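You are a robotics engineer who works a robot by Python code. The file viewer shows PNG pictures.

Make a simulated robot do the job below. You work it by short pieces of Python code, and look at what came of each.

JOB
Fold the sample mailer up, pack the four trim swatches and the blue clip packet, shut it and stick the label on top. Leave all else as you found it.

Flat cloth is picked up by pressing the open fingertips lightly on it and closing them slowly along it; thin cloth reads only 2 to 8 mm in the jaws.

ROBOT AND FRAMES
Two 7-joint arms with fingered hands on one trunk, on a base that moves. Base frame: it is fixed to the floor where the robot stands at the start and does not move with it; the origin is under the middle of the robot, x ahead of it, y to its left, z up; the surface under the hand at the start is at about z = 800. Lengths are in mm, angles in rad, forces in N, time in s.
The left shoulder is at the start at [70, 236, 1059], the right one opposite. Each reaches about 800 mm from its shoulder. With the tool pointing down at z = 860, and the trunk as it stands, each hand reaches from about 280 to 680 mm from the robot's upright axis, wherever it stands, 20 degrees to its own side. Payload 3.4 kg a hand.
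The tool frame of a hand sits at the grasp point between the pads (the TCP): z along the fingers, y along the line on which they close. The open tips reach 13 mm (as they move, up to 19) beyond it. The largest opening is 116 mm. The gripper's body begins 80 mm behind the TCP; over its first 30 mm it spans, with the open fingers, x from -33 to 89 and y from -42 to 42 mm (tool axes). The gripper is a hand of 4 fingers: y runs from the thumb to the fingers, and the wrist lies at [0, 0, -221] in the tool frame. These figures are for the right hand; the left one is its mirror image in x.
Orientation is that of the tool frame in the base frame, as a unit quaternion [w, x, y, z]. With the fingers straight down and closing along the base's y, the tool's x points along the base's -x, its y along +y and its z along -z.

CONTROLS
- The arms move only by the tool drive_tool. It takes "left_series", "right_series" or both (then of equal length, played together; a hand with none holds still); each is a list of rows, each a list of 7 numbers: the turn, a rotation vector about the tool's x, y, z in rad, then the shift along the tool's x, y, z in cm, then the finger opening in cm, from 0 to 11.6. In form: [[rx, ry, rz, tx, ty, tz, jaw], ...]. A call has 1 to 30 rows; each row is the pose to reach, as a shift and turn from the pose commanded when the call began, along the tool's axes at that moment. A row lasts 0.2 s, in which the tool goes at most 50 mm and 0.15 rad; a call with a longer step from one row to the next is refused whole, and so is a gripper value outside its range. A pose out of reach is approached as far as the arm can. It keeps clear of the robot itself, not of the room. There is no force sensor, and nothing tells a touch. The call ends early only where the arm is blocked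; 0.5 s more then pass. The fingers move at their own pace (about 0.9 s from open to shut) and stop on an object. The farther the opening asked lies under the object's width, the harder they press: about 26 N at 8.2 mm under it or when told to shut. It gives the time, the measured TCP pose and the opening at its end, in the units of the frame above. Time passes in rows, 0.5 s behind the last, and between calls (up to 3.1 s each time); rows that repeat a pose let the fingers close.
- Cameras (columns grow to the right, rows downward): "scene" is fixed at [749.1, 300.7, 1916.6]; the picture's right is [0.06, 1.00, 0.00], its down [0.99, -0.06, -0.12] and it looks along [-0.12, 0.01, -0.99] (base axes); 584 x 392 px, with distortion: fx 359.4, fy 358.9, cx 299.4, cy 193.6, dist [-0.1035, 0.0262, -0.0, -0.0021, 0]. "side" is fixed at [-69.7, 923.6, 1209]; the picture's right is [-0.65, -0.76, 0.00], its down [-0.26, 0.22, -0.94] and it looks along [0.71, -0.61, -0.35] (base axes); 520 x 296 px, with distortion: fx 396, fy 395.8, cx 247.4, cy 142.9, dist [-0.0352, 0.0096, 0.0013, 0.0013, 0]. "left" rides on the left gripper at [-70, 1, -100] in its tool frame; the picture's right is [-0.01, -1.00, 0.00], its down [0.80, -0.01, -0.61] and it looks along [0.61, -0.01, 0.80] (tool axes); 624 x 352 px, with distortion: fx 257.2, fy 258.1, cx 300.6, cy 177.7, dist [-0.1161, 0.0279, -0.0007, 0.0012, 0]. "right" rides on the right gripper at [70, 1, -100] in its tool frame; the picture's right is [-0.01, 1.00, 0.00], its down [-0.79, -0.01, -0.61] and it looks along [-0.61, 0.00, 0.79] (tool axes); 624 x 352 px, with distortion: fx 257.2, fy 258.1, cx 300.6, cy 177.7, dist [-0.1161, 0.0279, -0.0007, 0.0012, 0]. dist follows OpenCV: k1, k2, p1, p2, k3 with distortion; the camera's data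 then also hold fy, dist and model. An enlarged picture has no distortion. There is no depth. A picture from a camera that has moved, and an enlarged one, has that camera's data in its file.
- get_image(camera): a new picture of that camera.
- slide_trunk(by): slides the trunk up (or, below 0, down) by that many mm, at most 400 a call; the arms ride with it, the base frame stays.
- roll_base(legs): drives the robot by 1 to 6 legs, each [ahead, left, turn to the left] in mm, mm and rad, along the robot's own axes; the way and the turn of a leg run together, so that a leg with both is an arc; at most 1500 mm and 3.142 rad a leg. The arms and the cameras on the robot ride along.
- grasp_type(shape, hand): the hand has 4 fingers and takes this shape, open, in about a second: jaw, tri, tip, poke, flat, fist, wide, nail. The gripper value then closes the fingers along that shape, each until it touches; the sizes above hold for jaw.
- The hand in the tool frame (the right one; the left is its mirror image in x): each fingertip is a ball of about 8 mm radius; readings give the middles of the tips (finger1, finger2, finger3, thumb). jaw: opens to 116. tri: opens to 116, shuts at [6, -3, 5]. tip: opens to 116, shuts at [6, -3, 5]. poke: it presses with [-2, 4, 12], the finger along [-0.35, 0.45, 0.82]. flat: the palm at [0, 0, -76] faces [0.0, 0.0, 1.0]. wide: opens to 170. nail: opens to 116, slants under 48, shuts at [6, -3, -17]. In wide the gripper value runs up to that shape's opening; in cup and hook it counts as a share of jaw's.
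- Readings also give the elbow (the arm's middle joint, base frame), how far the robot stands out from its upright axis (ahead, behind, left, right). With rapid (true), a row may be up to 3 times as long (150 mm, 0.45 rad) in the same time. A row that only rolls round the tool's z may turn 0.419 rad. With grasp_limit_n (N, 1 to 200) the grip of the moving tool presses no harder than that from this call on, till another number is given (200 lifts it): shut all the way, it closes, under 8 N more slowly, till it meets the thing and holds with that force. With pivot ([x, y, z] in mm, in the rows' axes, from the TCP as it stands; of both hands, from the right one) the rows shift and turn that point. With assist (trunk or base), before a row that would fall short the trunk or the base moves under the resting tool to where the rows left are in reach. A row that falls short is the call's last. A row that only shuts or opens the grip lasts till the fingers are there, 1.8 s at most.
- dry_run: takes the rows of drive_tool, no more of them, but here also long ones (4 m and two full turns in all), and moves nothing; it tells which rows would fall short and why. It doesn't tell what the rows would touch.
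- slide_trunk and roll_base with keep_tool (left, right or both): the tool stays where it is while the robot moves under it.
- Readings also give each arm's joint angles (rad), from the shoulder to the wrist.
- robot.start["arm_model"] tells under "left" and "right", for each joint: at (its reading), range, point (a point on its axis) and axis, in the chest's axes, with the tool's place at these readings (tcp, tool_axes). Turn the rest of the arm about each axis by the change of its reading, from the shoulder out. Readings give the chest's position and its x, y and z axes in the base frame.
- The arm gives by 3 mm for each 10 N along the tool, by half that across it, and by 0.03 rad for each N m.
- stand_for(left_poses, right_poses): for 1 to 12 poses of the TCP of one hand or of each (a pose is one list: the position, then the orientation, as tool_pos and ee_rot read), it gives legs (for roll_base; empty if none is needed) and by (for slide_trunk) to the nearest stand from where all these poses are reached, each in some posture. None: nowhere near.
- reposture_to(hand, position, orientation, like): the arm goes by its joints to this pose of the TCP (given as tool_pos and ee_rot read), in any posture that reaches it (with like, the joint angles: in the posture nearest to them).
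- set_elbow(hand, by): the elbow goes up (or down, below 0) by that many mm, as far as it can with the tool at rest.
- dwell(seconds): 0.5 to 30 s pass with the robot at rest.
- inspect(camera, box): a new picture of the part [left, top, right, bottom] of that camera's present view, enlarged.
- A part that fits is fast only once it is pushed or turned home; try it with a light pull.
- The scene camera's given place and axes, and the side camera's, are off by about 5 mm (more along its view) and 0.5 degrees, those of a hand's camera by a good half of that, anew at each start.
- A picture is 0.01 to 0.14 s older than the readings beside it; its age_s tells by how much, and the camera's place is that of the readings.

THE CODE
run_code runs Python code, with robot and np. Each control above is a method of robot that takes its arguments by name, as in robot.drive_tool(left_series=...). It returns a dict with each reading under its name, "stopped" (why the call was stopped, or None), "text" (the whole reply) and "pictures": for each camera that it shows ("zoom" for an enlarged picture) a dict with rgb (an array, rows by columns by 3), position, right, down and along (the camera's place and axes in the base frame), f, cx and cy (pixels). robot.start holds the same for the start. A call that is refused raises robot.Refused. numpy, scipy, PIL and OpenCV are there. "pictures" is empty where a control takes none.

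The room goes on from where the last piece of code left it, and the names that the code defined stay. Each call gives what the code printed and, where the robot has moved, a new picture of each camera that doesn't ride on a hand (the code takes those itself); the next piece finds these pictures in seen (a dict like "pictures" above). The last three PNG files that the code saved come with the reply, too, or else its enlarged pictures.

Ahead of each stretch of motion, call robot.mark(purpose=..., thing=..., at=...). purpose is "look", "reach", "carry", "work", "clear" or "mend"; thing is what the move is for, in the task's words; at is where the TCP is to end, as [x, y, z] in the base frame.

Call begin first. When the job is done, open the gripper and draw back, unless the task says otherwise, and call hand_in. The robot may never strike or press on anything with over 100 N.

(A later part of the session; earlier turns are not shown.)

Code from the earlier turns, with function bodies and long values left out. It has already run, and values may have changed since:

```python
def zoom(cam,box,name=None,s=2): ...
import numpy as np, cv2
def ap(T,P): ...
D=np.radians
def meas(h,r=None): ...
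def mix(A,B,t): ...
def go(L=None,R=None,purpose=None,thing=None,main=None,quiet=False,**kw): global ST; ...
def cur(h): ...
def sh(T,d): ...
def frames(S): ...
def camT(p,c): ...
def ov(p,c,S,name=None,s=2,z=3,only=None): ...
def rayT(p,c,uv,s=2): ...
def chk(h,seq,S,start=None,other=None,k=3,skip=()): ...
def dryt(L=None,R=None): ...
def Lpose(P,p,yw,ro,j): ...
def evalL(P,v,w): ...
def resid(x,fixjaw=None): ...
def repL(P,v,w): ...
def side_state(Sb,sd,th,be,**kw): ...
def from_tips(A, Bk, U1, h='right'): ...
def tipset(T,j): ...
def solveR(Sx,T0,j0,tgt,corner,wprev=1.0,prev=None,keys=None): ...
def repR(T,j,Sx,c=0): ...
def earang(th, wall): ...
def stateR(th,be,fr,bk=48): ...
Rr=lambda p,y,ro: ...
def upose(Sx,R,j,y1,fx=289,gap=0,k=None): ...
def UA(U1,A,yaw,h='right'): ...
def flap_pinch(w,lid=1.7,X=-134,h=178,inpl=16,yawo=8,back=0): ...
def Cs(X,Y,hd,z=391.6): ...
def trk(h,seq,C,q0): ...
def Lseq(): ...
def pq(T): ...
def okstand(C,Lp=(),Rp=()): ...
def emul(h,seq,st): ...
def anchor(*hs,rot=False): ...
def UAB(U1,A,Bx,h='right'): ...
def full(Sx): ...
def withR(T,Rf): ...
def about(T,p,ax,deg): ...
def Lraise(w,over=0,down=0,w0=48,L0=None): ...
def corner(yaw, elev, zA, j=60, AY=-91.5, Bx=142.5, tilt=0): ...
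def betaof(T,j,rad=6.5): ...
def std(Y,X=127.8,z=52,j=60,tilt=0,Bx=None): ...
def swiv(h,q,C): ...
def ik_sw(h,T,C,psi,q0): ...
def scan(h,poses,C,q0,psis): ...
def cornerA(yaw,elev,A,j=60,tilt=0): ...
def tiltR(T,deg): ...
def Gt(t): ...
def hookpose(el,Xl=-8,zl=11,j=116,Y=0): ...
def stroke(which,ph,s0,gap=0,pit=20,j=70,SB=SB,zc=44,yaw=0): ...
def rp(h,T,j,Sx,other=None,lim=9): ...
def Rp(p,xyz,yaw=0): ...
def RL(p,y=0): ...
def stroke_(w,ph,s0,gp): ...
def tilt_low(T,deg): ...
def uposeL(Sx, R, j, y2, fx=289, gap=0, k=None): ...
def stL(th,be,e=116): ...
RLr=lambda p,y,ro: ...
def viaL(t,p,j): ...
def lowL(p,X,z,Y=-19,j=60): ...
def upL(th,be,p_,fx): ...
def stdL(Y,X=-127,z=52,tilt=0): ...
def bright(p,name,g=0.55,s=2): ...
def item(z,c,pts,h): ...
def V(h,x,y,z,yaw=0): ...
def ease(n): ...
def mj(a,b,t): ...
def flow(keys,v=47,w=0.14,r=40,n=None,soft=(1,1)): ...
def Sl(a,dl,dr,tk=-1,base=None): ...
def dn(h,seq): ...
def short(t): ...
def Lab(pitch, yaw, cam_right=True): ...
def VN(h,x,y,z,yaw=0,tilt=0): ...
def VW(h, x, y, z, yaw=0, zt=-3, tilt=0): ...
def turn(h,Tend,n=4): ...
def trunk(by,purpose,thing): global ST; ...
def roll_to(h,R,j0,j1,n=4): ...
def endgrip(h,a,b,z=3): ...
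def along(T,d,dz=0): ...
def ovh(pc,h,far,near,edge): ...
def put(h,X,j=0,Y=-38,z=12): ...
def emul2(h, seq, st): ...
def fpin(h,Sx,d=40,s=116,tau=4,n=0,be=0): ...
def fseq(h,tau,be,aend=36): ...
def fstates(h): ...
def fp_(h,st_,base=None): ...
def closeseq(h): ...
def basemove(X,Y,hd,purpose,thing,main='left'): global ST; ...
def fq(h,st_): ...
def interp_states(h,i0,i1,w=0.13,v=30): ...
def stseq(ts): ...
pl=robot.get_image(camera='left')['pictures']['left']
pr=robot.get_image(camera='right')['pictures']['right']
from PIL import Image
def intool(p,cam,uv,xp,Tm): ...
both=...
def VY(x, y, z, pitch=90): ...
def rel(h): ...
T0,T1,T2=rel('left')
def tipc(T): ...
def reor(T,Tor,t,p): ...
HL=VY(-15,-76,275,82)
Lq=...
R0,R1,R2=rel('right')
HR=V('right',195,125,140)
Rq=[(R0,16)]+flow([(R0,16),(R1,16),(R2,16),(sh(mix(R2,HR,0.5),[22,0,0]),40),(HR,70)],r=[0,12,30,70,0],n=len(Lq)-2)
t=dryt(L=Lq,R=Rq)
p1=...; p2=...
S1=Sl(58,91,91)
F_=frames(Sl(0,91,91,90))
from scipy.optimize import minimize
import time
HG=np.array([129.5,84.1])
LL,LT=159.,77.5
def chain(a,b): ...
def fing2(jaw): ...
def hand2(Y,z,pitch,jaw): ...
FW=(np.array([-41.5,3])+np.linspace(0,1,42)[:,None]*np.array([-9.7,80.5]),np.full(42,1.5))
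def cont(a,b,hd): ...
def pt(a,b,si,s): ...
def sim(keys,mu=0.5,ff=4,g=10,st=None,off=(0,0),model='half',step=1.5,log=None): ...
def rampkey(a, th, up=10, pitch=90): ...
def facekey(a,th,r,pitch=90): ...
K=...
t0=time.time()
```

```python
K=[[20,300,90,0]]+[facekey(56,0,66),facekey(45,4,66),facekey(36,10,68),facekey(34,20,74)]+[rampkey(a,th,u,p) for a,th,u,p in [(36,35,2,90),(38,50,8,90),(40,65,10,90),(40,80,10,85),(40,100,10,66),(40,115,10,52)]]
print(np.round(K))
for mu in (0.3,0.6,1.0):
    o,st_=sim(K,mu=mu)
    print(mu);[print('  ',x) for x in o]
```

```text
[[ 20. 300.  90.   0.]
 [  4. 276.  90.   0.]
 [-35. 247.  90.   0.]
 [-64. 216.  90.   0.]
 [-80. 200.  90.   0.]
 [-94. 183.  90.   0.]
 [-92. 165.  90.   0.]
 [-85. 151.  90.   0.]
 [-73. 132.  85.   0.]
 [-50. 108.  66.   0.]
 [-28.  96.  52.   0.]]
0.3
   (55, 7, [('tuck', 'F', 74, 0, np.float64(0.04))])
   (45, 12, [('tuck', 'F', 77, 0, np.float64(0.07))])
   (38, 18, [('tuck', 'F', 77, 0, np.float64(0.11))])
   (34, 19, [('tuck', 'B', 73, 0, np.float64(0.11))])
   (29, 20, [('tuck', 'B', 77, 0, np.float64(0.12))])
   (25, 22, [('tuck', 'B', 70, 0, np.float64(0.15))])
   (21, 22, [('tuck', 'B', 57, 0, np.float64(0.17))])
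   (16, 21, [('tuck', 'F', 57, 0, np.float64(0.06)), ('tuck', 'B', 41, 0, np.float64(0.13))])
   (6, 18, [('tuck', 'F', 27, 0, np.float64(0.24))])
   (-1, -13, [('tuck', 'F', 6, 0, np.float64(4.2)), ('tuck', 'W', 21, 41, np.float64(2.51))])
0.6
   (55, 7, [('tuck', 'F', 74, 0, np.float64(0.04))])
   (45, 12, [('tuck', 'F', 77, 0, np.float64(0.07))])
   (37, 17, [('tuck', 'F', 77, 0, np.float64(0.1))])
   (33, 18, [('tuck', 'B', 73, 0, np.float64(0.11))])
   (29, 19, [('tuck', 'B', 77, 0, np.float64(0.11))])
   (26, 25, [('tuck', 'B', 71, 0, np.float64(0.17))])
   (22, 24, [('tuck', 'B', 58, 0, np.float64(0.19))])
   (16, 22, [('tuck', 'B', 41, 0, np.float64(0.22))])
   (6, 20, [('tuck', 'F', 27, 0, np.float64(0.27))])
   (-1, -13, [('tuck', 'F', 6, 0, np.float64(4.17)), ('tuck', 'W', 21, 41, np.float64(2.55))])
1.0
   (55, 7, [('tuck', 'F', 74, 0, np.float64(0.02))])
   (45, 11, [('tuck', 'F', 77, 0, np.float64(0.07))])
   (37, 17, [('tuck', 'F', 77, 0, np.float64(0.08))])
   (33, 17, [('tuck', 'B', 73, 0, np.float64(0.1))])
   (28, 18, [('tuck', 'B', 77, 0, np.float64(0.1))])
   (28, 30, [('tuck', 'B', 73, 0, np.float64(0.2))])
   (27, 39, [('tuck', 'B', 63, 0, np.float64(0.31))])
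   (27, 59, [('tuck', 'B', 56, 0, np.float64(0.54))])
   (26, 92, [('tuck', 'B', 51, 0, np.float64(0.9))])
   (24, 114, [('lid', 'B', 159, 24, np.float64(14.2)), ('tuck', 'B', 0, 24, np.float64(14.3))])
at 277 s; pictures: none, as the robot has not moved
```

```python
def show(K,mus=(0.2,0.5,1.0),**kw):
    for mu in mus:
        o,st_=sim(K,mu=mu,**kw)
        print(mu,kw,' | '.join(f"{a},{t} "+'+'.join(f"{c[0][0]}{c[1]}{c[2]}/{c[3]}:{c[4]}" for c in cc) for a,t,cc in o))
    return st_
ks=[(56,0,20,112),(50,14,20,108),(47,30,20,102),(46,50,20,95),(45,70,18,88),(45,90,15,76),(45,110,12,60)]
K=[rampkey(a,th,u,p) for a,th,u,p in ks];K=[[K[0][0]-10,K[0][1]+15,112,0]]+K
print(np.round(K))
show(K)
for off in [(5,0),(-5,0),(0,5),(0,-5)]: show(K,mus=(0.3,0.8),off=off)
```

```text
[[-43. 296. 112.   0.]
 [-33. 281. 112.   0.]
 [-66. 250. 108.   0.]
 [-83. 219. 102.   0.]
 [-87. 185.  95.   0.]
 [-80. 154.  88.   0.]
 [-61. 129.  76.   0.]
 [-34. 111.  60.   0.]]
0.2 {} 57,2 tB77/11:0.18 | 50,14 tB77/11:0.13 | 47,29 tB77/10:0.36 | 45,49 tB77/9:0.46 | 44,69 tB77/8:0.52 | 44,90 tB77/6:0.62 | 54,67 tB77/33:0.2
0.5 {} 57,2 tB77/11:0.18 | 50,14 tB77/10:0.11 | 46,29 tB77/10:0.35 | 45,49 tB77/9:0.44 | 44,69 tB77/8:0.54 | 44,90 tB77/7:0.59 | 45,110 tB77/6:0.69
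1.0 {} 57,2 tB77/11:0.18 | 50,14 tB77/10:0.11 | 46,29 tB77/10:0.36 | 45,49 tB77/9:0.46 | 44,69 tB77/8:0.53 | 45,90 tB77/7:0.61 | 45,110 tB77/6:0.69
0.3 {'off': (5, 0)} 56,10 tB77/1:0.91 | 47,15 tB77/3:0.09 | 44,29 tB77/2:0.32 | 42,49 tB77/1:0.44 | 40,70 tB77/0:0.52 | 40,92 tB77/0:0.6 | 39,114 tB73/0:0.79
0.8 {'off': (5, 0)} 59,14 tB77/4:1.04 | 49,18 tB77/4:0.19 | 45,31 tB77/4:0.35 | 43,51 tB77/3:0.46 | 42,71 tB77/2:0.53 | 42,92 tB77/1:0.62 | 41,114 tB77/0:0.73
0.3 {'off': (-5, 0)} 57,1  | 53,12 tB77/20:0.2 | 50,29 tB77/20:0.39 | 49,49 tB77/19:0.48 | 49,69 tB77/18:0.55 | 49,87 tB77/17:0.61 | 50,104 tB77/16:0.67
0.8 {'off': (-5, 0)} 57,1  | 53,12 tB77/20:0.21 | 50,29 tB77/20:0.39 | 49,49 tB77/19:0.47 | 49,69 tB77/18:0.55 | 49,87 tB77/17:0.59 | 50,104 tB77/15:0.67
0.3 {'off': (0, 5)} 57,1  | 57,12 tB77/24:0.31 | 55,32 tB77/24:0.44 | 54,52 tB77/23:0.51 | 54,71 tB77/22:0.55 | 54,88 tB77/21:0.6 | 56,57 
0.8 {'off': (0, 5)} 57,1  | 57,12 tB77/24:0.31 | 55,32 tB77/24:0.44 | 54,52 tB77/23:0.52 | 54,71 tB77/22:0.56 | 54,88 tB77/21:0.62 | 55,104 tB77/19:0.63
0.3 {'off': (0, -5)} 61,21 tB77/7:0.77 | 50,21 tB77/7:0.24 | 45,32 tB77/6:0.35 | 42,50 tB77/6:0.42 | 41,69 tB77/5:0.49 | 41,90 tB77/4:0.62 | 40,111 tB77/3:0.69
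0.8 {'off': (0, -5)} 61,21 tB77/8:0.77 | 50,21 tB77/7:0.25 | 45,32 tB77/6:0.37 | 42,50 tB77/6:0.46 | 41,70 tB77/5:0.52 | 41,90 tB77/4:0.61 | 40,111 tB77/3:0.71
at 277 s; pictures: none, as the robot has not moved
```

```python
for uv in [(980,5),(947,130),(907,250),(868,365)]:
    o,d=rayT(pl,'left',uv)
    ts_=np.linspace(80,400,3201);P=o+ts_[:,None]*d;rr=np.hypot(P[:,1]-HG[0],P[:,2]-HG[1]);j=np.abs(rr-236.5)[:int(np.argmin(rr))+1].argmin()
    print(np.round(P[j],1),round(float(np.degrees(np.arctan2(P[j,2]-HG[1],HG[0]-P[j,1]))),1))
for uv in [(300,356),(560,272)]:
    o,d=rayT(p1,'scene',uv);ts_=np.linspace(700,1300,6001);P=o+ts_[:,None]*d;rr=np.hypot(P[:,1]-HG[0],P[:,2]-HG[1]);j=np.abs(rr-236.5)[:int(np.argmin(rr))+1].argmin()
    print('scene',np.round(P[j],1),round(float(np.degrees(np.arctan2(P[j,2]-HG[1],HG[0]-P[j,1]))),1))
Tm=meas('right');Tm=Tm[0] if isinstance(Tm,tuple) else Tm
for nm,uv in dict(tipc=(408,262),j3=(362,300),j2=(228,380),base=(305,610),in_j2=(300,425),out_j2=(172,385),out_j3=(335,275),in_j3=(395,330)).items():
    print(nm,np.round(intool(pr,'right',uv,19,Tm),1))
ks=[(56,0,26,114),(52,12,24,112),(48,28,22,104),(46,50,20,95),(45,70,17,88),(44,90,14,80),(43,108,12,66),(42,122,12,54)]
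K=[rampkey(a,th,u,p) for a,th,u,p in ks];K=[[K[0][0]+3,K[0][1]+22,112,0]]+K
print(np.round(K))
show(K)
for off in [(4,0),(-4,0),(0,4),(0,-4)]: show(K,mus=(0.3,0.8),off=off)
z=zoom('side',[250,80,370,190],'b.png',2)
```

```text
[-87.9  -2.5 280.3] 56.1
[-64.   -1.1 281.3] 56.5
[-34.9  -0.7 281.5] 56.6
[  1.4   0.2 282.2] 56.9
scene [ 53.2   0.3 282.2] 56.9
scene [-79.4  -6.  277.9] 55.0
tipc [ 19.  -43.9   4.7]
j3 [ 19.  -48.4 -11.6]
j2 [ 19.  -62.8 -36.7]
base [ 19.  -31.1 -74.5]
in_j2 [ 19.  -44.5 -47. ]
out_j2 [ 19.  -72.7 -38. ]
out_j3 [ 19.  -59.1  -0.6]
in_j3 [ 19.  -37.8 -22.5]
[[-35. 301. 112.   0.]
 [-38. 279. 114.   0.]
 [-61. 258. 112.   0.]
 [-81. 224. 104.   0.]
 [-87. 185.  95.   0.]
 [-79. 155.  88.   0.]
 [-62. 129.  80.   0.]
 [-39. 109.  66.   0.]
 [-19.  97.  54.   0.]]
0.2 {} 57,3 tB77/14:0.17 | 53,14 tB77/13:0.23 | 49,29 tB77/12:0.37 | 46,50 tB77/11:0.45 | 46,70 tB77/10:0.54 | 45,90 tB77/9:0.62 | 45,108 tB77/9:0.7 | 56,58 
0.5 {} 57,3 tB77/14:0.17 | 53,14 tB77/13:0.24 | 49,29 tB77/13:0.38 | 47,50 tB77/12:0.46 | 46,71 tB77/11:0.56 | 46,91 tB77/10:0.61 | 45,108 tB77/9:0.67 | 43,121 tB77/8:0.76
1.0 {} 57,3 tB77/14:0.17 | 53,14 tB77/14:0.24 | 49,29 tB77/13:0.37 | 47,51 tB77/12:0.47 | 46,71 tB77/11:0.57 | 46,91 tB77/10:0.6 | 45,108 tB77/9:0.69 | 43,121 tB77/8:0.75
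0.3 {'off': (4, 0)} 56,7 tB77/7:0.41 | 50,12 tB77/7:0.09 | 46,28 tB77/6:0.34 | 44,51 tB77/4:0.46 | 43,71 tB77/4:0.54 | 42,92 tB77/3:0.59 | 40,111 tB77/2:0.72 | 39,126 tB76/3:0.83
0.8 {'off': (4, 0)} 57,8 tB77/8:0.91 | 51,14 tB77/7:0.16 | 47,29 tB77/7:0.37 | 44,51 tB77/6:0.45 | 44,72 tB77/5:0.53 | 43,92 tB77/4:0.6 | 41,111 tB77/3:0.73 | 39,126 tB77/2:0.81
0.3 {'off': (-4, 0)} 57,1  | 55,13 tB77/20:0.29 | 51,28 tB77/19:0.4 | 49,49 tB77/18:0.47 | 49,69 tB77/17:0.53 | 49,89 tB77/16:0.6 | 49,104 tB77/15:0.66 | 54,59 
0.8 {'off': (-4, 0)} 57,1  | 55,13 tB77/20:0.28 | 51,28 tB77/19:0.4 | 49,50 tB77/18:0.47 | 49,69 tB77/18:0.56 | 49,89 tB77/17:0.6 | 49,104 tB77/15:0.65 | 48,116 tB77/14:0.67
0.3 {'off': (0, 4)} 57,1  | 57,11 tB77/21:0.3 | 54,29 tB77/20:0.43 | 52,51 tB77/19:0.51 | 52,71 tB77/19:0.54 | 52,91 tB77/18:0.62 | 52,106 tB77/16:0.68 | 55,59 
0.8 {'off': (0, 4)} 57,1  | 57,12 tB77/22:0.32 | 54,30 tB77/21:0.43 | 52,51 tB77/20:0.5 | 52,71 tB77/19:0.55 | 52,91 tB77/18:0.61 | 52,106 tB77/17:0.67 | 51,117 tB77/16:0.7
0.3 {'off': (0, -4)} 58,14 tB77/8:0.85 | 50,16 tB77/8:0.18 | 45,28 tB77/7:0.33 | 43,49 tB77/6:0.43 | 42,70 tB77/5:0.53 | 41,90 tB77/4:0.58 | 39,108 tB77/3:0.68 | 38,123 tB76/4:0.8
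0.8 {'off': (0, -4)} 58,15 tB77/9:0.83 | 51,16 tB77/8:0.2 | 46,29 tB77/7:0.33 | 43,50 tB77/7:0.45 | 42,70 tB77/6:0.51 | 41,90 tB77/5:0.59 | 40,108 tB77/4:0.68 | 37,123 tB77/3:0.78
at 277 s; pictures: b.png
```

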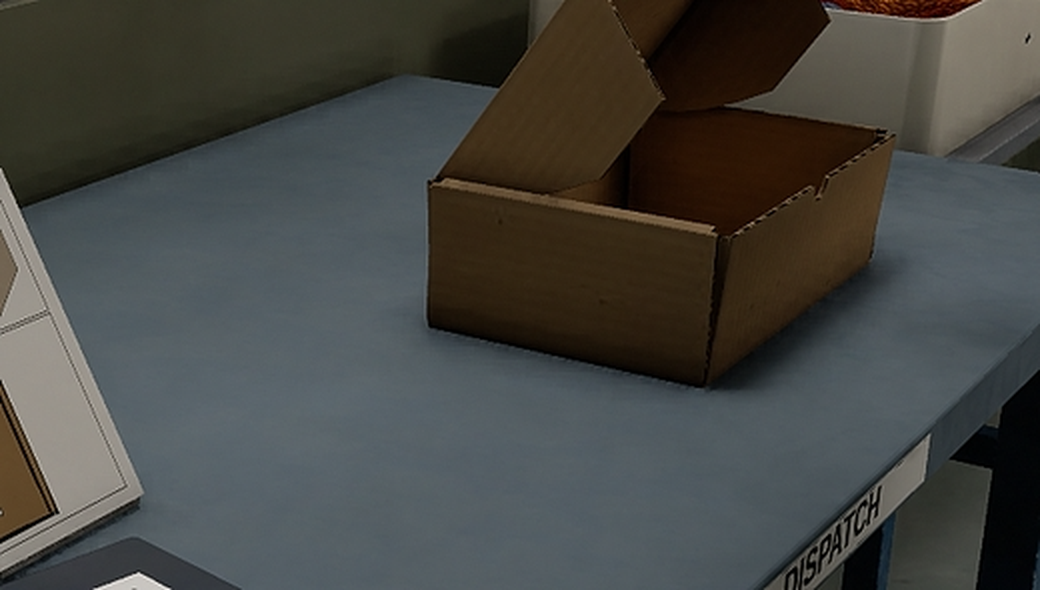

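```python
S1=Sl(56.3,91,91,0)
z=zoom('side',[280,55,367,145],'b.png',2);bright(z,'b0.png',1.8);ov(z,'side',S1,'b.png',2)
z2=zoom('scene',[170,160,267,240],'a.png',2);bright(z2,'a.png',1.6)
```

```text
at 277 s; pictures: b0.png, b.png, a.png
```

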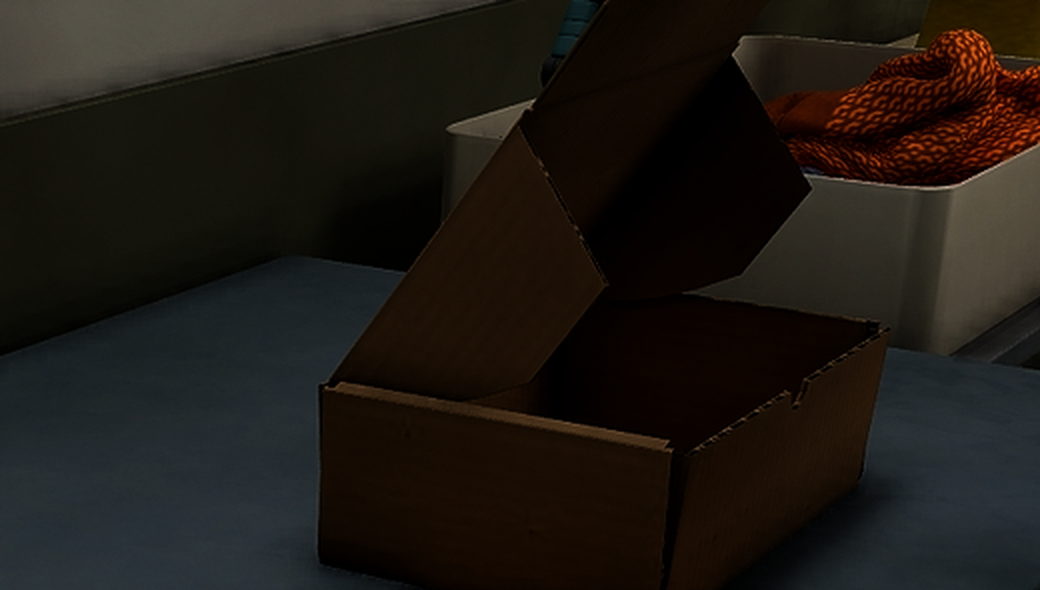

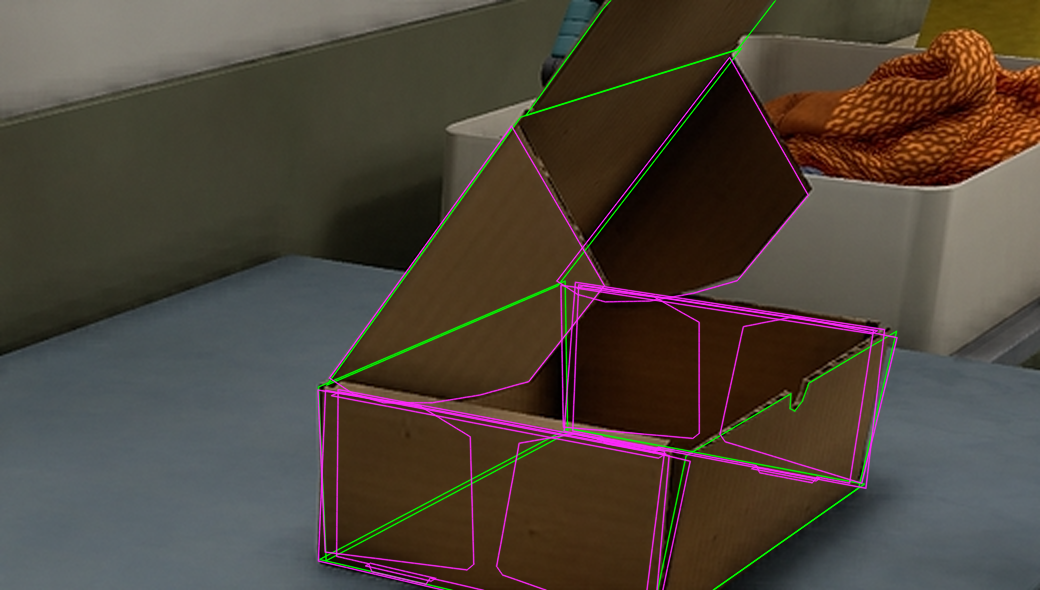

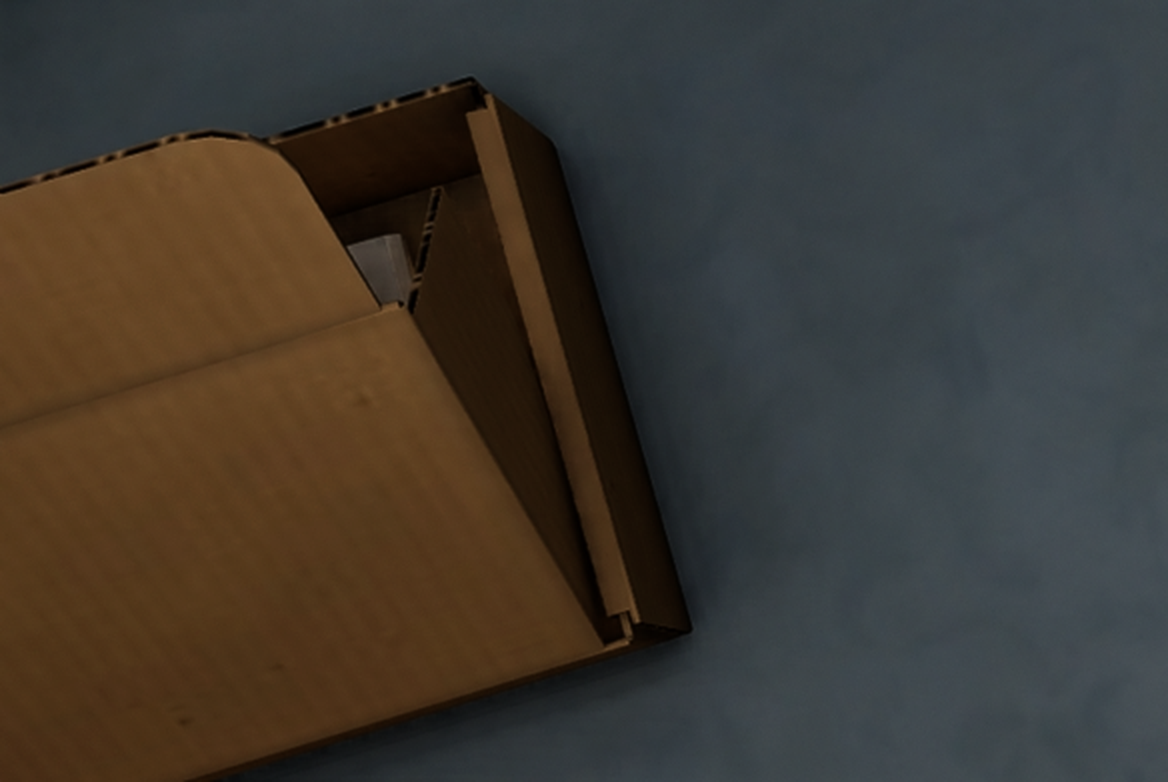

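```python
def cornerkey(a,th,rf,jaw,gap=0,pitch=None):
    # front tip on the tuck's face rf from the crease; back tip 'gap' off the lid (or pitch given)
    C,E=chain(a,a-th);u=(E-C)/LT;nv=np.array([u[1],-u[0]]);pf=C+u*rf+nv*9.5;w=jaw+16
    if pitch is None:
        ul=(C-HG)/LL;nl=np.array([ul[1],-ul[0]]);dn_=9.5+gap-(pf-C)@nl;dt=np.sqrt(w*w-dn_*dn_)
        pb=pf+nl*dn_-ul*dt;yy=(pf-pb)/w;pitch=np.degrees(np.arctan2(-yy[0],-yy[1]))
    yy=np.array([-np.sin(D(pitch)),-np.cos(D(pitch))]);p=pf-yy*w/2
    return [p[0],p[1],pitch,jaw]
K2=[cornerkey(56,50,60,80,pitch=92),cornerkey(50,64,60,80,pitch=92),cornerkey(44,78,58,80,pitch=90),cornerkey(39,90,55,80,2),cornerkey(34,101,52,80),cornerkey(28,103,47,80),cornerkey(20,102,38,80),cornerkey(16,100,30,80)]
print(np.round(K2))
for tm in (114,100):
    show(K2,st=(56,56-tm/2,58.5,tm))
for off in [(4,0),(-4,0),(0,4),(0,-4)]: show(K2,mus=(0.3,0.8),off=off,st=(56,-1,58.5,114))
```

```text
[[ 30. 230.  92.  80.]
 [ 15. 199.  92.  80.]
 [ 10. 170.  90.  80.]
 [ 12. 151.  85.  80.]
 [ 16. 134.  83.  80.]
 [ 15. 123.  81.  80.]
 [ 13. 111.  80.  80.]
 [ 11. 107.  81.  80.]]
0.2 {'st': (56, -1.0, 58.5, 114)} 50,65 tF61/0:0.12 | 41,73 tF50/0:0.31 | 36,86 tF45/0:0.63 | 31,99 tF42/0:1.01 | 26,102 tF41/0:1.1 | 20,102 lB77/0:0.77+tF38/0:1.15 | 16,99 lB76/0:0.9+tF30/0:1.38
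0.5 {'st': (56, -1.0, 58.5, 114)} 51,65 tF61/0:0.12 | 44,78 tF57/0:0.34 | 39,90 tF54/0:0.6 | 34,101 tF51/0:0.84 | 28,103 lB80/0:1.11+tF47/0:0.95 | 20,102 lB77/0:1.42+tF38/0:1.15 | 16,99 lB76/0:1.61+tF30/0:1.36
1.0 {'st': (56, -1.0, 58.5, 114)} 51,65 tF61/0:0.14 | 44,78 tF58/0:0.36 | 39,90 tF55/0:0.6 | 34,101 lB85/0:1.13+tF52/0:0.81 | 28,103 lB80/0:1.93+tF48/0:0.94 | 20,102 lB77/0:2.47+tF39/0:1.11 | 17,99 lB76/0:2.78+tF31/0:1.32
0.2 {'st': (56, 6.0, 58.5, 100)} 47,58 tF54/0:0.14 | 36,62 tF39/0:0.29 | 24,58 tF18/0:0.4 | 14,51 lF159/0:0.14+tF0/0:0.34 | 8,49 lF159/0:0.19+tF0/0:0.19+tW33/41:0.05 | 4,24 lF159/0:0.24+tF2/0:1.53+tW24/41:1.25 | 3,17 tF4/0:2.51+tW23/41:1.95
0.5 {'st': (56, 6.0, 58.5, 100)} 49,61 tF56/0:0.18 | 42,74 tF52/0:0.44 | 37,87 tF48/0:0.78 | 32,100 tF45/0:1.1 | 27,102 tF44/0:1.16 | 20,102 lB77/0:1.55+tF38/0:1.28 | 16,99 lB76/0:1.77+tF31/0:1.55
1.0 {'st': (56, 6.0, 58.5, 100)} 49,61 tF57/0:0.2 | 42,75 tF53/0:0.46 | 37,88 tF50/0:0.74 | 33,100 tF47/0:1.06 | 28,103 tF46/0:1.11 | 21,102 lB77/0:2.73+tF39/0:1.26 | 17,99 lB76/0:3.06+tF31/0:1.49
0.3 {'off': (4, 0), 'st': (56, -1, 58.5, 114)} 50,66 tF56/0:0.15 | 42,78 tF49/0:0.4 | 37,91 tF46/0:0.75 | 32,105 tF43/0:1.11 | 27,108 tF42/0:1.21 | 21,107 lB74/0:1.29+tF40/0:1.25 | 17,106 lB72/0:1.62+tF32/0:1.53
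0.8 {'off': (4, 0), 'st': (56, -1, 58.5, 114)} 50,66 tF57/0:0.16 | 44,80 tF53/0:0.41 | 38,93 tF50/0:0.72 | 33,105 tF47/0:1.01 | 28,107 tF46/0:1.09 | 22,107 lB74/0:2.42+tF41/0:1.2 | 17,106 lB72/0:2.88+tF32/0:1.48
0.3 {'off': (-4, 0), 'st': (56, -1, 58.5, 114)} 51,65 tF66/0:0.11 | 44,75 tF60/0:0.3 | 39,86 lB102/0:0.07+tF57/0:0.51 | 33,96 lB88/0:0.4+tF50/0:0.77 | 27,98 lB84/0:0.59+tF45/0:0.87 | 19,95 lB81/0:0.7+tF37/0:1.02 | 15,92 lB79/0:0.7+tF30/0:1.14
0.8 {'off': (-4, 0), 'st': (56, -1, 58.5, 114)} 51,65 tF65/0:0.1 | 44,76 lB114/0:0.22+tF61/0:0.28 | 39,87 lB102/0:0.37+tF57/0:0.5 | 33,96 lB88/0:1.07+tF50/0:0.75 | 27,98 lB84/0:1.36+tF46/0:0.87 | 19,95 lB81/0:1.64+tF37/0:1.01 | 16,92 lB79/0:1.75+tF30/0:1.12
0.3 {'off': (0, 4), 'st': (56, -1, 58.5, 114)} 52,65 tF64/0:0.11 | 44,75 tF57/0:0.32 | 39,88 tF53/0:0.56 | 35,99 tF50/0:0.84 | 30,102 tF49/0:0.89 | 23,101 lB79/0:0.84+tF42/0:1.03 | 19,99 lB77/0:0.95+tF34/0:1.19
0.8 {'off': (0, 4), 'st': (56, -1, 58.5, 114)} 52,64 tF64/0:0.1 | 46,77 tF60/0:0.31 | 41,89 tF57/0:0.55 | 36,100 lB88/0:0.52+tF55/0:0.78 | 31,102 lB83/0:1.43+tF51/0:0.88 | 23,101 lB79/0:1.76+tF42/0:1.03 | 19,99 lB77/0:2.0+tF35/0:1.17
0.3 {'off': (0, -4), 'st': (56, -1, 58.5, 114)} 49,66 tF58/0:0.15 | 42,78 tF53/0:0.38 | 36,90 tF50/0:0.65 | 31,101 tF47/0:0.93 | 26,103 lB78/0:0.89+tF43/0:1.06 | 17,102 lB75/0:1.2+tF34/0:1.3 | 13,100 lB74/0:1.4+tF26/0:1.63
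0.8 {'off': (0, -4), 'st': (56, -1, 58.5, 114)} 49,66 tF59/0:0.14 | 42,79 tF55/0:0.38 | 37,91 tF52/0:0.63 | 32,102 lB82/0:1.4+tF49/0:0.87 | 26,103 lB78/0:1.84+tF44/0:1.02 | 18,102 lB75/0:2.39+tF35/0:1.28 | 14,100 lB74/0:2.74+tF27/0:1.58
at 277 s; pictures: none, as the robot has not moved
```

```python
XP=35
def k3(k,x=None): return (VY(XP if x is None else x,k[0],k[1],k[2]),k[3])
ks=[(56.5,0,26,114),(52,12,24,112),(48,28,22,104),(46,50,20,95),(45,70,17,88),(44,90,14,80),(43,106,12,68),(42,117,12,59)]
K=[rampkey(a,th,u,p) for a,th,u,p in ks]
A0=[K[0][0]+1,K[0][1]+20,113,0]
Lq=flow([cur('left'),k3([-52,300,101,0],20),k3(A0)],r=[0,20,0],n=6,soft=(1,0))
Lq+=[k3(list(np.array(A0)*0.4+np.array(K[0])*0.6)),k3(K[0]),k3(list((np.array(K[0])+K[1])/2)),k3(K[1]),k3(list((np.array(K[1])+K[2])/2)),k3(K[2])]
BS=V('right',150,160.5,70)
Rq=flow([cur('right'),(V('right',178,168,112),100),(V('right',153,167,76),116),(BS,116)],r=[0,25,6,0],n=6)
print(len(Lq),len(Rq))
chk('left',Lq[:6],S1);chk('right',Rq,S1)
t=dryt(L=Lq,R=Rq);print(t)
print(dryt(L=Lq+[k3(k) for k in K[3:]]))
```

```text
12 6
left {}
right {'back': (2.9, 'c+1', 5), 'lid': (3.2, 'c+1', 5), 'dR': (15.0, 'cam', 5)}
left hand would fall short: row 7, 8 (row 7: joint 2 at its end (1 is at the shoulder); short by 11.0 mm and 0.035 rad; another posture of the arm reaches the last pose; with assist the robot looks for a place from which the rows are in reach)
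left hand would fall short: row 7, 8 (row 7: joint 2 at its end (1 is at the shoulder); short by 8.0 mm and 0.017 rad; another posture of the arm reaches the last pose; with assist the robot looks for a place from which the rows are in reach)
at 277 s; pictures: scene, side
```

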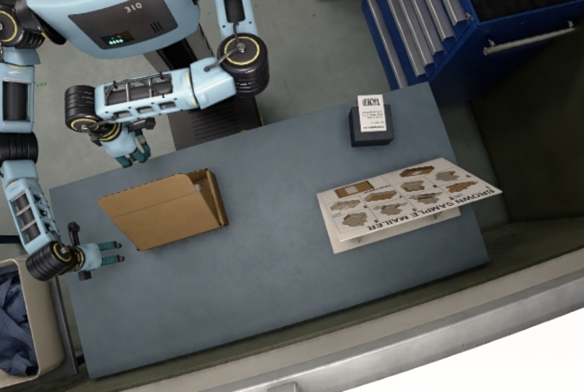

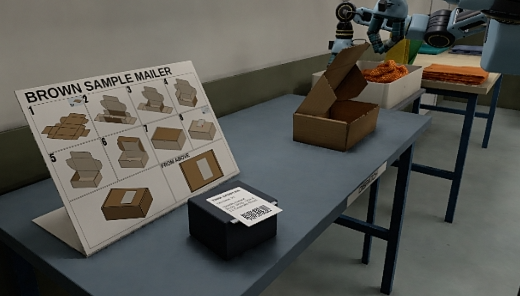

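```python
XP=0
ks=[(56.5,0,26,112),(52,12,24,110),(48,28,22,103),(46,50,20,95),(45,70,17,88),(44,90,14,80),(43,106,12,68),(42,117,12,59)]
K=[rampkey(a,th,u,p) for a,th,u,p in ks]
A0=[K[0][0]+1,K[0][1]+20,110,0]
show([A0]+K,mus=(0.3,0.8))
Lq=flow([cur('left'),k3([-54,299,99,0],-6),k3(A0)],r=[0,20,0],n=6,soft=(1,0))
Lq+=[k3(list(np.array(A0)*0.4+np.array(K[0])*0.6)),k3(K[0]),k3(list((np.array(K[0])+K[1])/2)),k3(K[1]),k3(list((np.array(K[1])+K[2])/2)),k3(K[2])]
BS=V('right',150,159.5,70)
Rq=flow([cur('right'),(V('right',178,168,112),100),(V('right',153,167,76),116),(BS,116)],r=[0,25,6,0],n=6)
chk('left',Lq[:6],S1);chk('right',Rq,S1)
t=dryt(L=Lq,R=Rq);print(t)
t2=dryt(L=Lq+[k3(k) for k in K[3:]]);print(t2)
def look(S1):
    global p1,p2
    p1=zoom('scene',[70,120,290,280],'a.png',2);p2=zoom('side',[240,0,420,160],'b.png',2)
    both(S1);ov(p1,'scene',S1,'a.png',2);ov(p2,'side',S1,'b.png',2)
if 'every row' in t and 'every row' in t2:
    go(L=Lq,R=Rq,purpose='work',thing='tuck flap of the sample mailer',main='left')
    look(Sl(48,91,91,28))
```

```text
0.3 {} 57,1 tB77/14:0.05 | 53,13 tB77/13:0.21 | 49,29 tB77/13:0.37 | 47,50 tB77/12:0.45 | 46,71 tB77/11:0.53 | 46,91 tB77/10:0.62 | 45,106 tB77/9:0.69 | 44,117 tB77/9:0.7
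0.8 {} 57,1 tB77/14:0.05 | 53,13 tB77/13:0.21 | 49,29 tB77/13:0.36 | 47,51 tB77/12:0.46 | 46,71 tB77/11:0.54 | 46,91 tB77/10:0.61 | 45,106 tB77/9:0.67 | 44,117 tB77/8:0.72
left {}
right {'back': (1.9, 'c+1', 5), 'lid': (2.3, 'c+1', 5), 'dR': (14.7, 'cam', 5)}
every row is in reach
every row is in reach
t 280.8 rows 12
left at [ -0.5 -82.  227.3] off [-0.5 -2.  -1.3] 0.009 gap 0.2 q [ 1.57 -0.02 -1.51  1.37  1.78 -1.68 -1.74] tips [[-19, 6, 5], [19, 6, 4], [20, -6, 5], [-18, -5, 5]]
right at [148.8 161.1  75.4] off [-1.2  1.6  0.4] 0.007 gap 115.7 q [ 1.11  0.29 -0.86  0.69 -2.28  1.55  1.81] tips [[19, 66, 5], [-19, 66, 5], [-19, -66, 5], [18, -65, 5]]
at 281 s; pictures: scene, side, c.png, a.png, b.png
```

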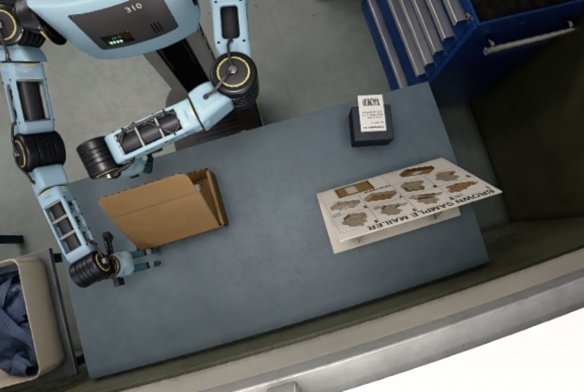

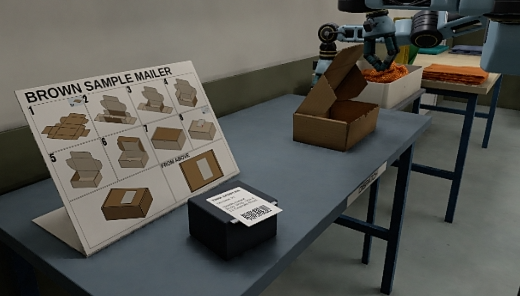

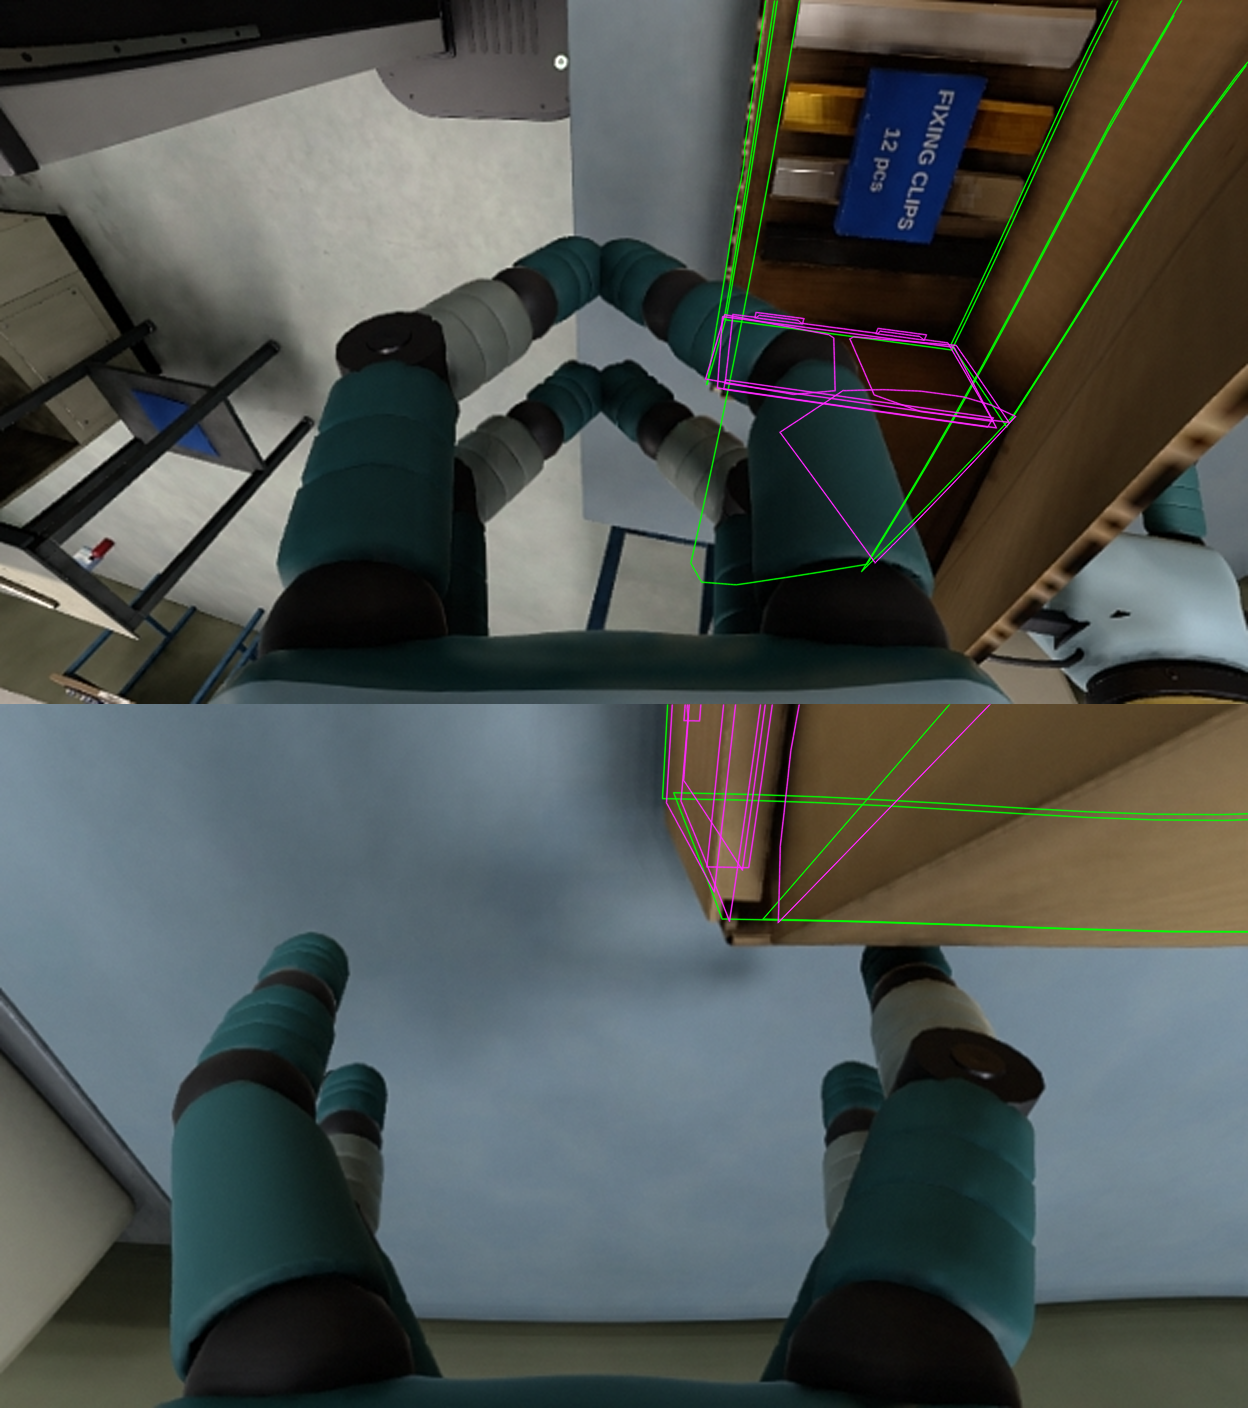

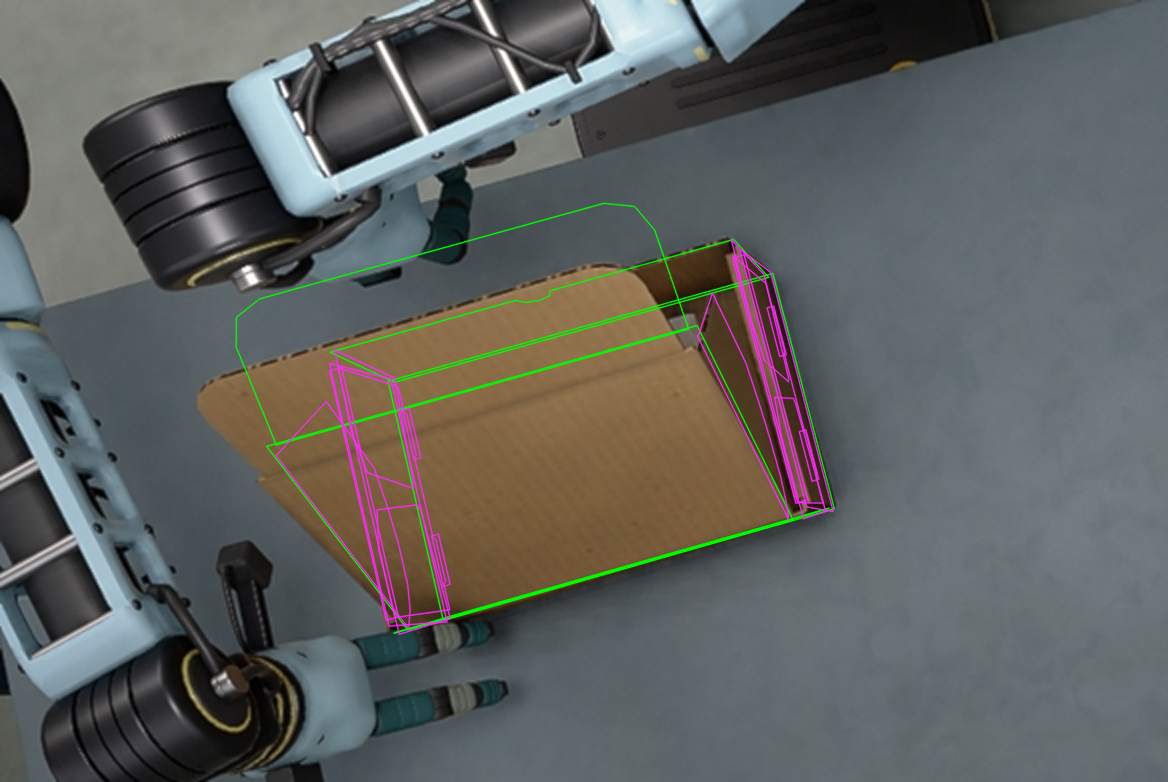

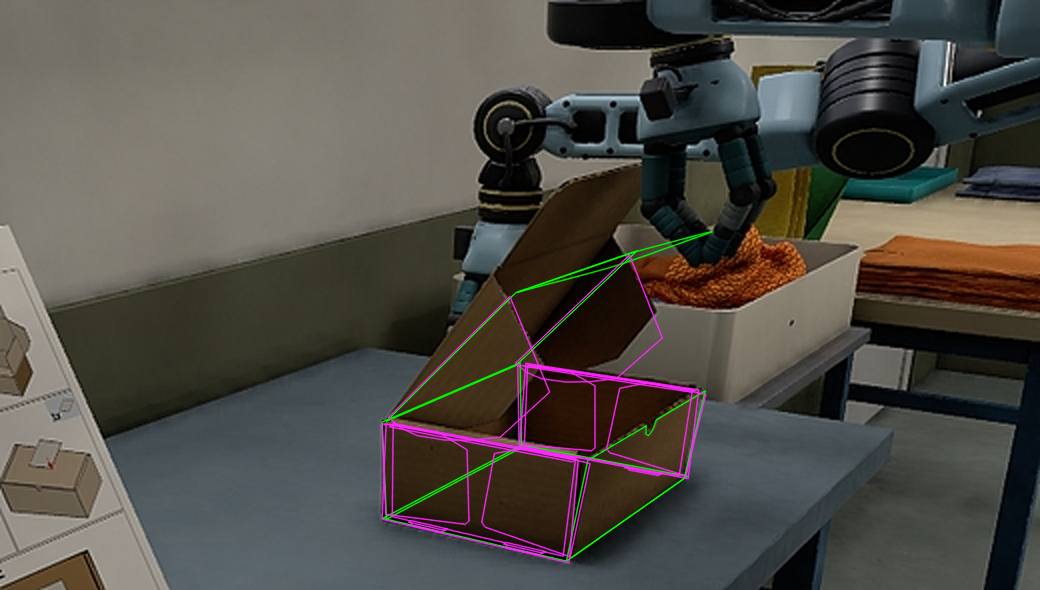

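```python
print(type(seen), 'pl' in globals())
def yz_ray(p,uv):
    o,d=rayT(p,'left',uv);return o[1:],d[1:]/np.linalg.norm(d[1:])
rs=[yz_ray(pl,uv) for uv in [(1240,398),(1130,503),(1020,615),(985,650)]]
for o,d in rs: print(np.round(o,1),np.round(np.degrees(np.arctan2(d[1],d[0])),2))
o2,d2=rs[1]
# first view: ray through (-0.7,281.5) from the earlier camera place
Th=VY(-15,-76,275,82);o1=ap(sh(Th,[-0.2,-1.1,-0.3]),[-70,1,-100])[1:];d1=np.array([-0.7,281.5])-o1;d1/=np.linalg.norm(d1)
tt=np.linalg.solve(np.c_[d1,-d2],o2-o1);E_=o1+tt[0]*d1;print('edge',E_,np.linalg.norm(E_-HG))
z=zoom('side',[318,55,405,140],'b.png',2);bright(z,'b0.png',0.6)
from PIL import ImageDraw
im=Image.open('b0.png').convert('RGB');dr=ImageDraw.Draw(im)
Tm=meas('left');Tm=Tm[0] if isinstance(Tm,tuple) else Tm
c=camT(z,'side');print({k:(v if not hasattr(v,'shape') or v.size<10 else v.shape) for k,v in c.items()})
def projT(c,P):
    v=np.atleast_2d(P)-c['position'];w=v@np.array(c['along']);return np.c_[c['cx']+c['f']*(v@np.array(c['right']))/w,c['cy']+c['f']*(v@np.array(c['down']))/w],c['f']/w
for s_ in (1,-1):
    for y_,z_,r_ in fing2(0)[[0,8,16,25,31,36]]:
        uv,sc=projT(c,ap(Tm,[-19,s_*y_,z_]));u,v=(uv[0]+.5)*2-.5;rr=r_*sc[0]*2;dr.ellipse([u-rr,v-rr,u+rr,v+rr],outline=(255,255,0))
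im.save('b.png')
```

```text
<class 'dict'> True
[-60.  331.3] -40.6
[-60.  331.3] -40.54
[-60.  331.3] -40.11
[-60.  331.3] -39.86
edge [  3.96815964 276.57634275] 229.79422416543372
{'position': array([-1123.93040936,  -440.92330431,   407.90926589]), 'right': array([ 0.59541303, -0.80341976,  0.00003455]), 'down': array([-0.27601179, -0.20459226, -0.93912699]), 'along': array([ 0.75452025,  0.55915891, -0.34357023]), 'f': 1364.0, 'cx': -134.8, 'cy': 305.3, 'age_s': 0.084, 'rgb': (295, 520, 3)}
at 281 s; pictures: b0.png, b.png
```

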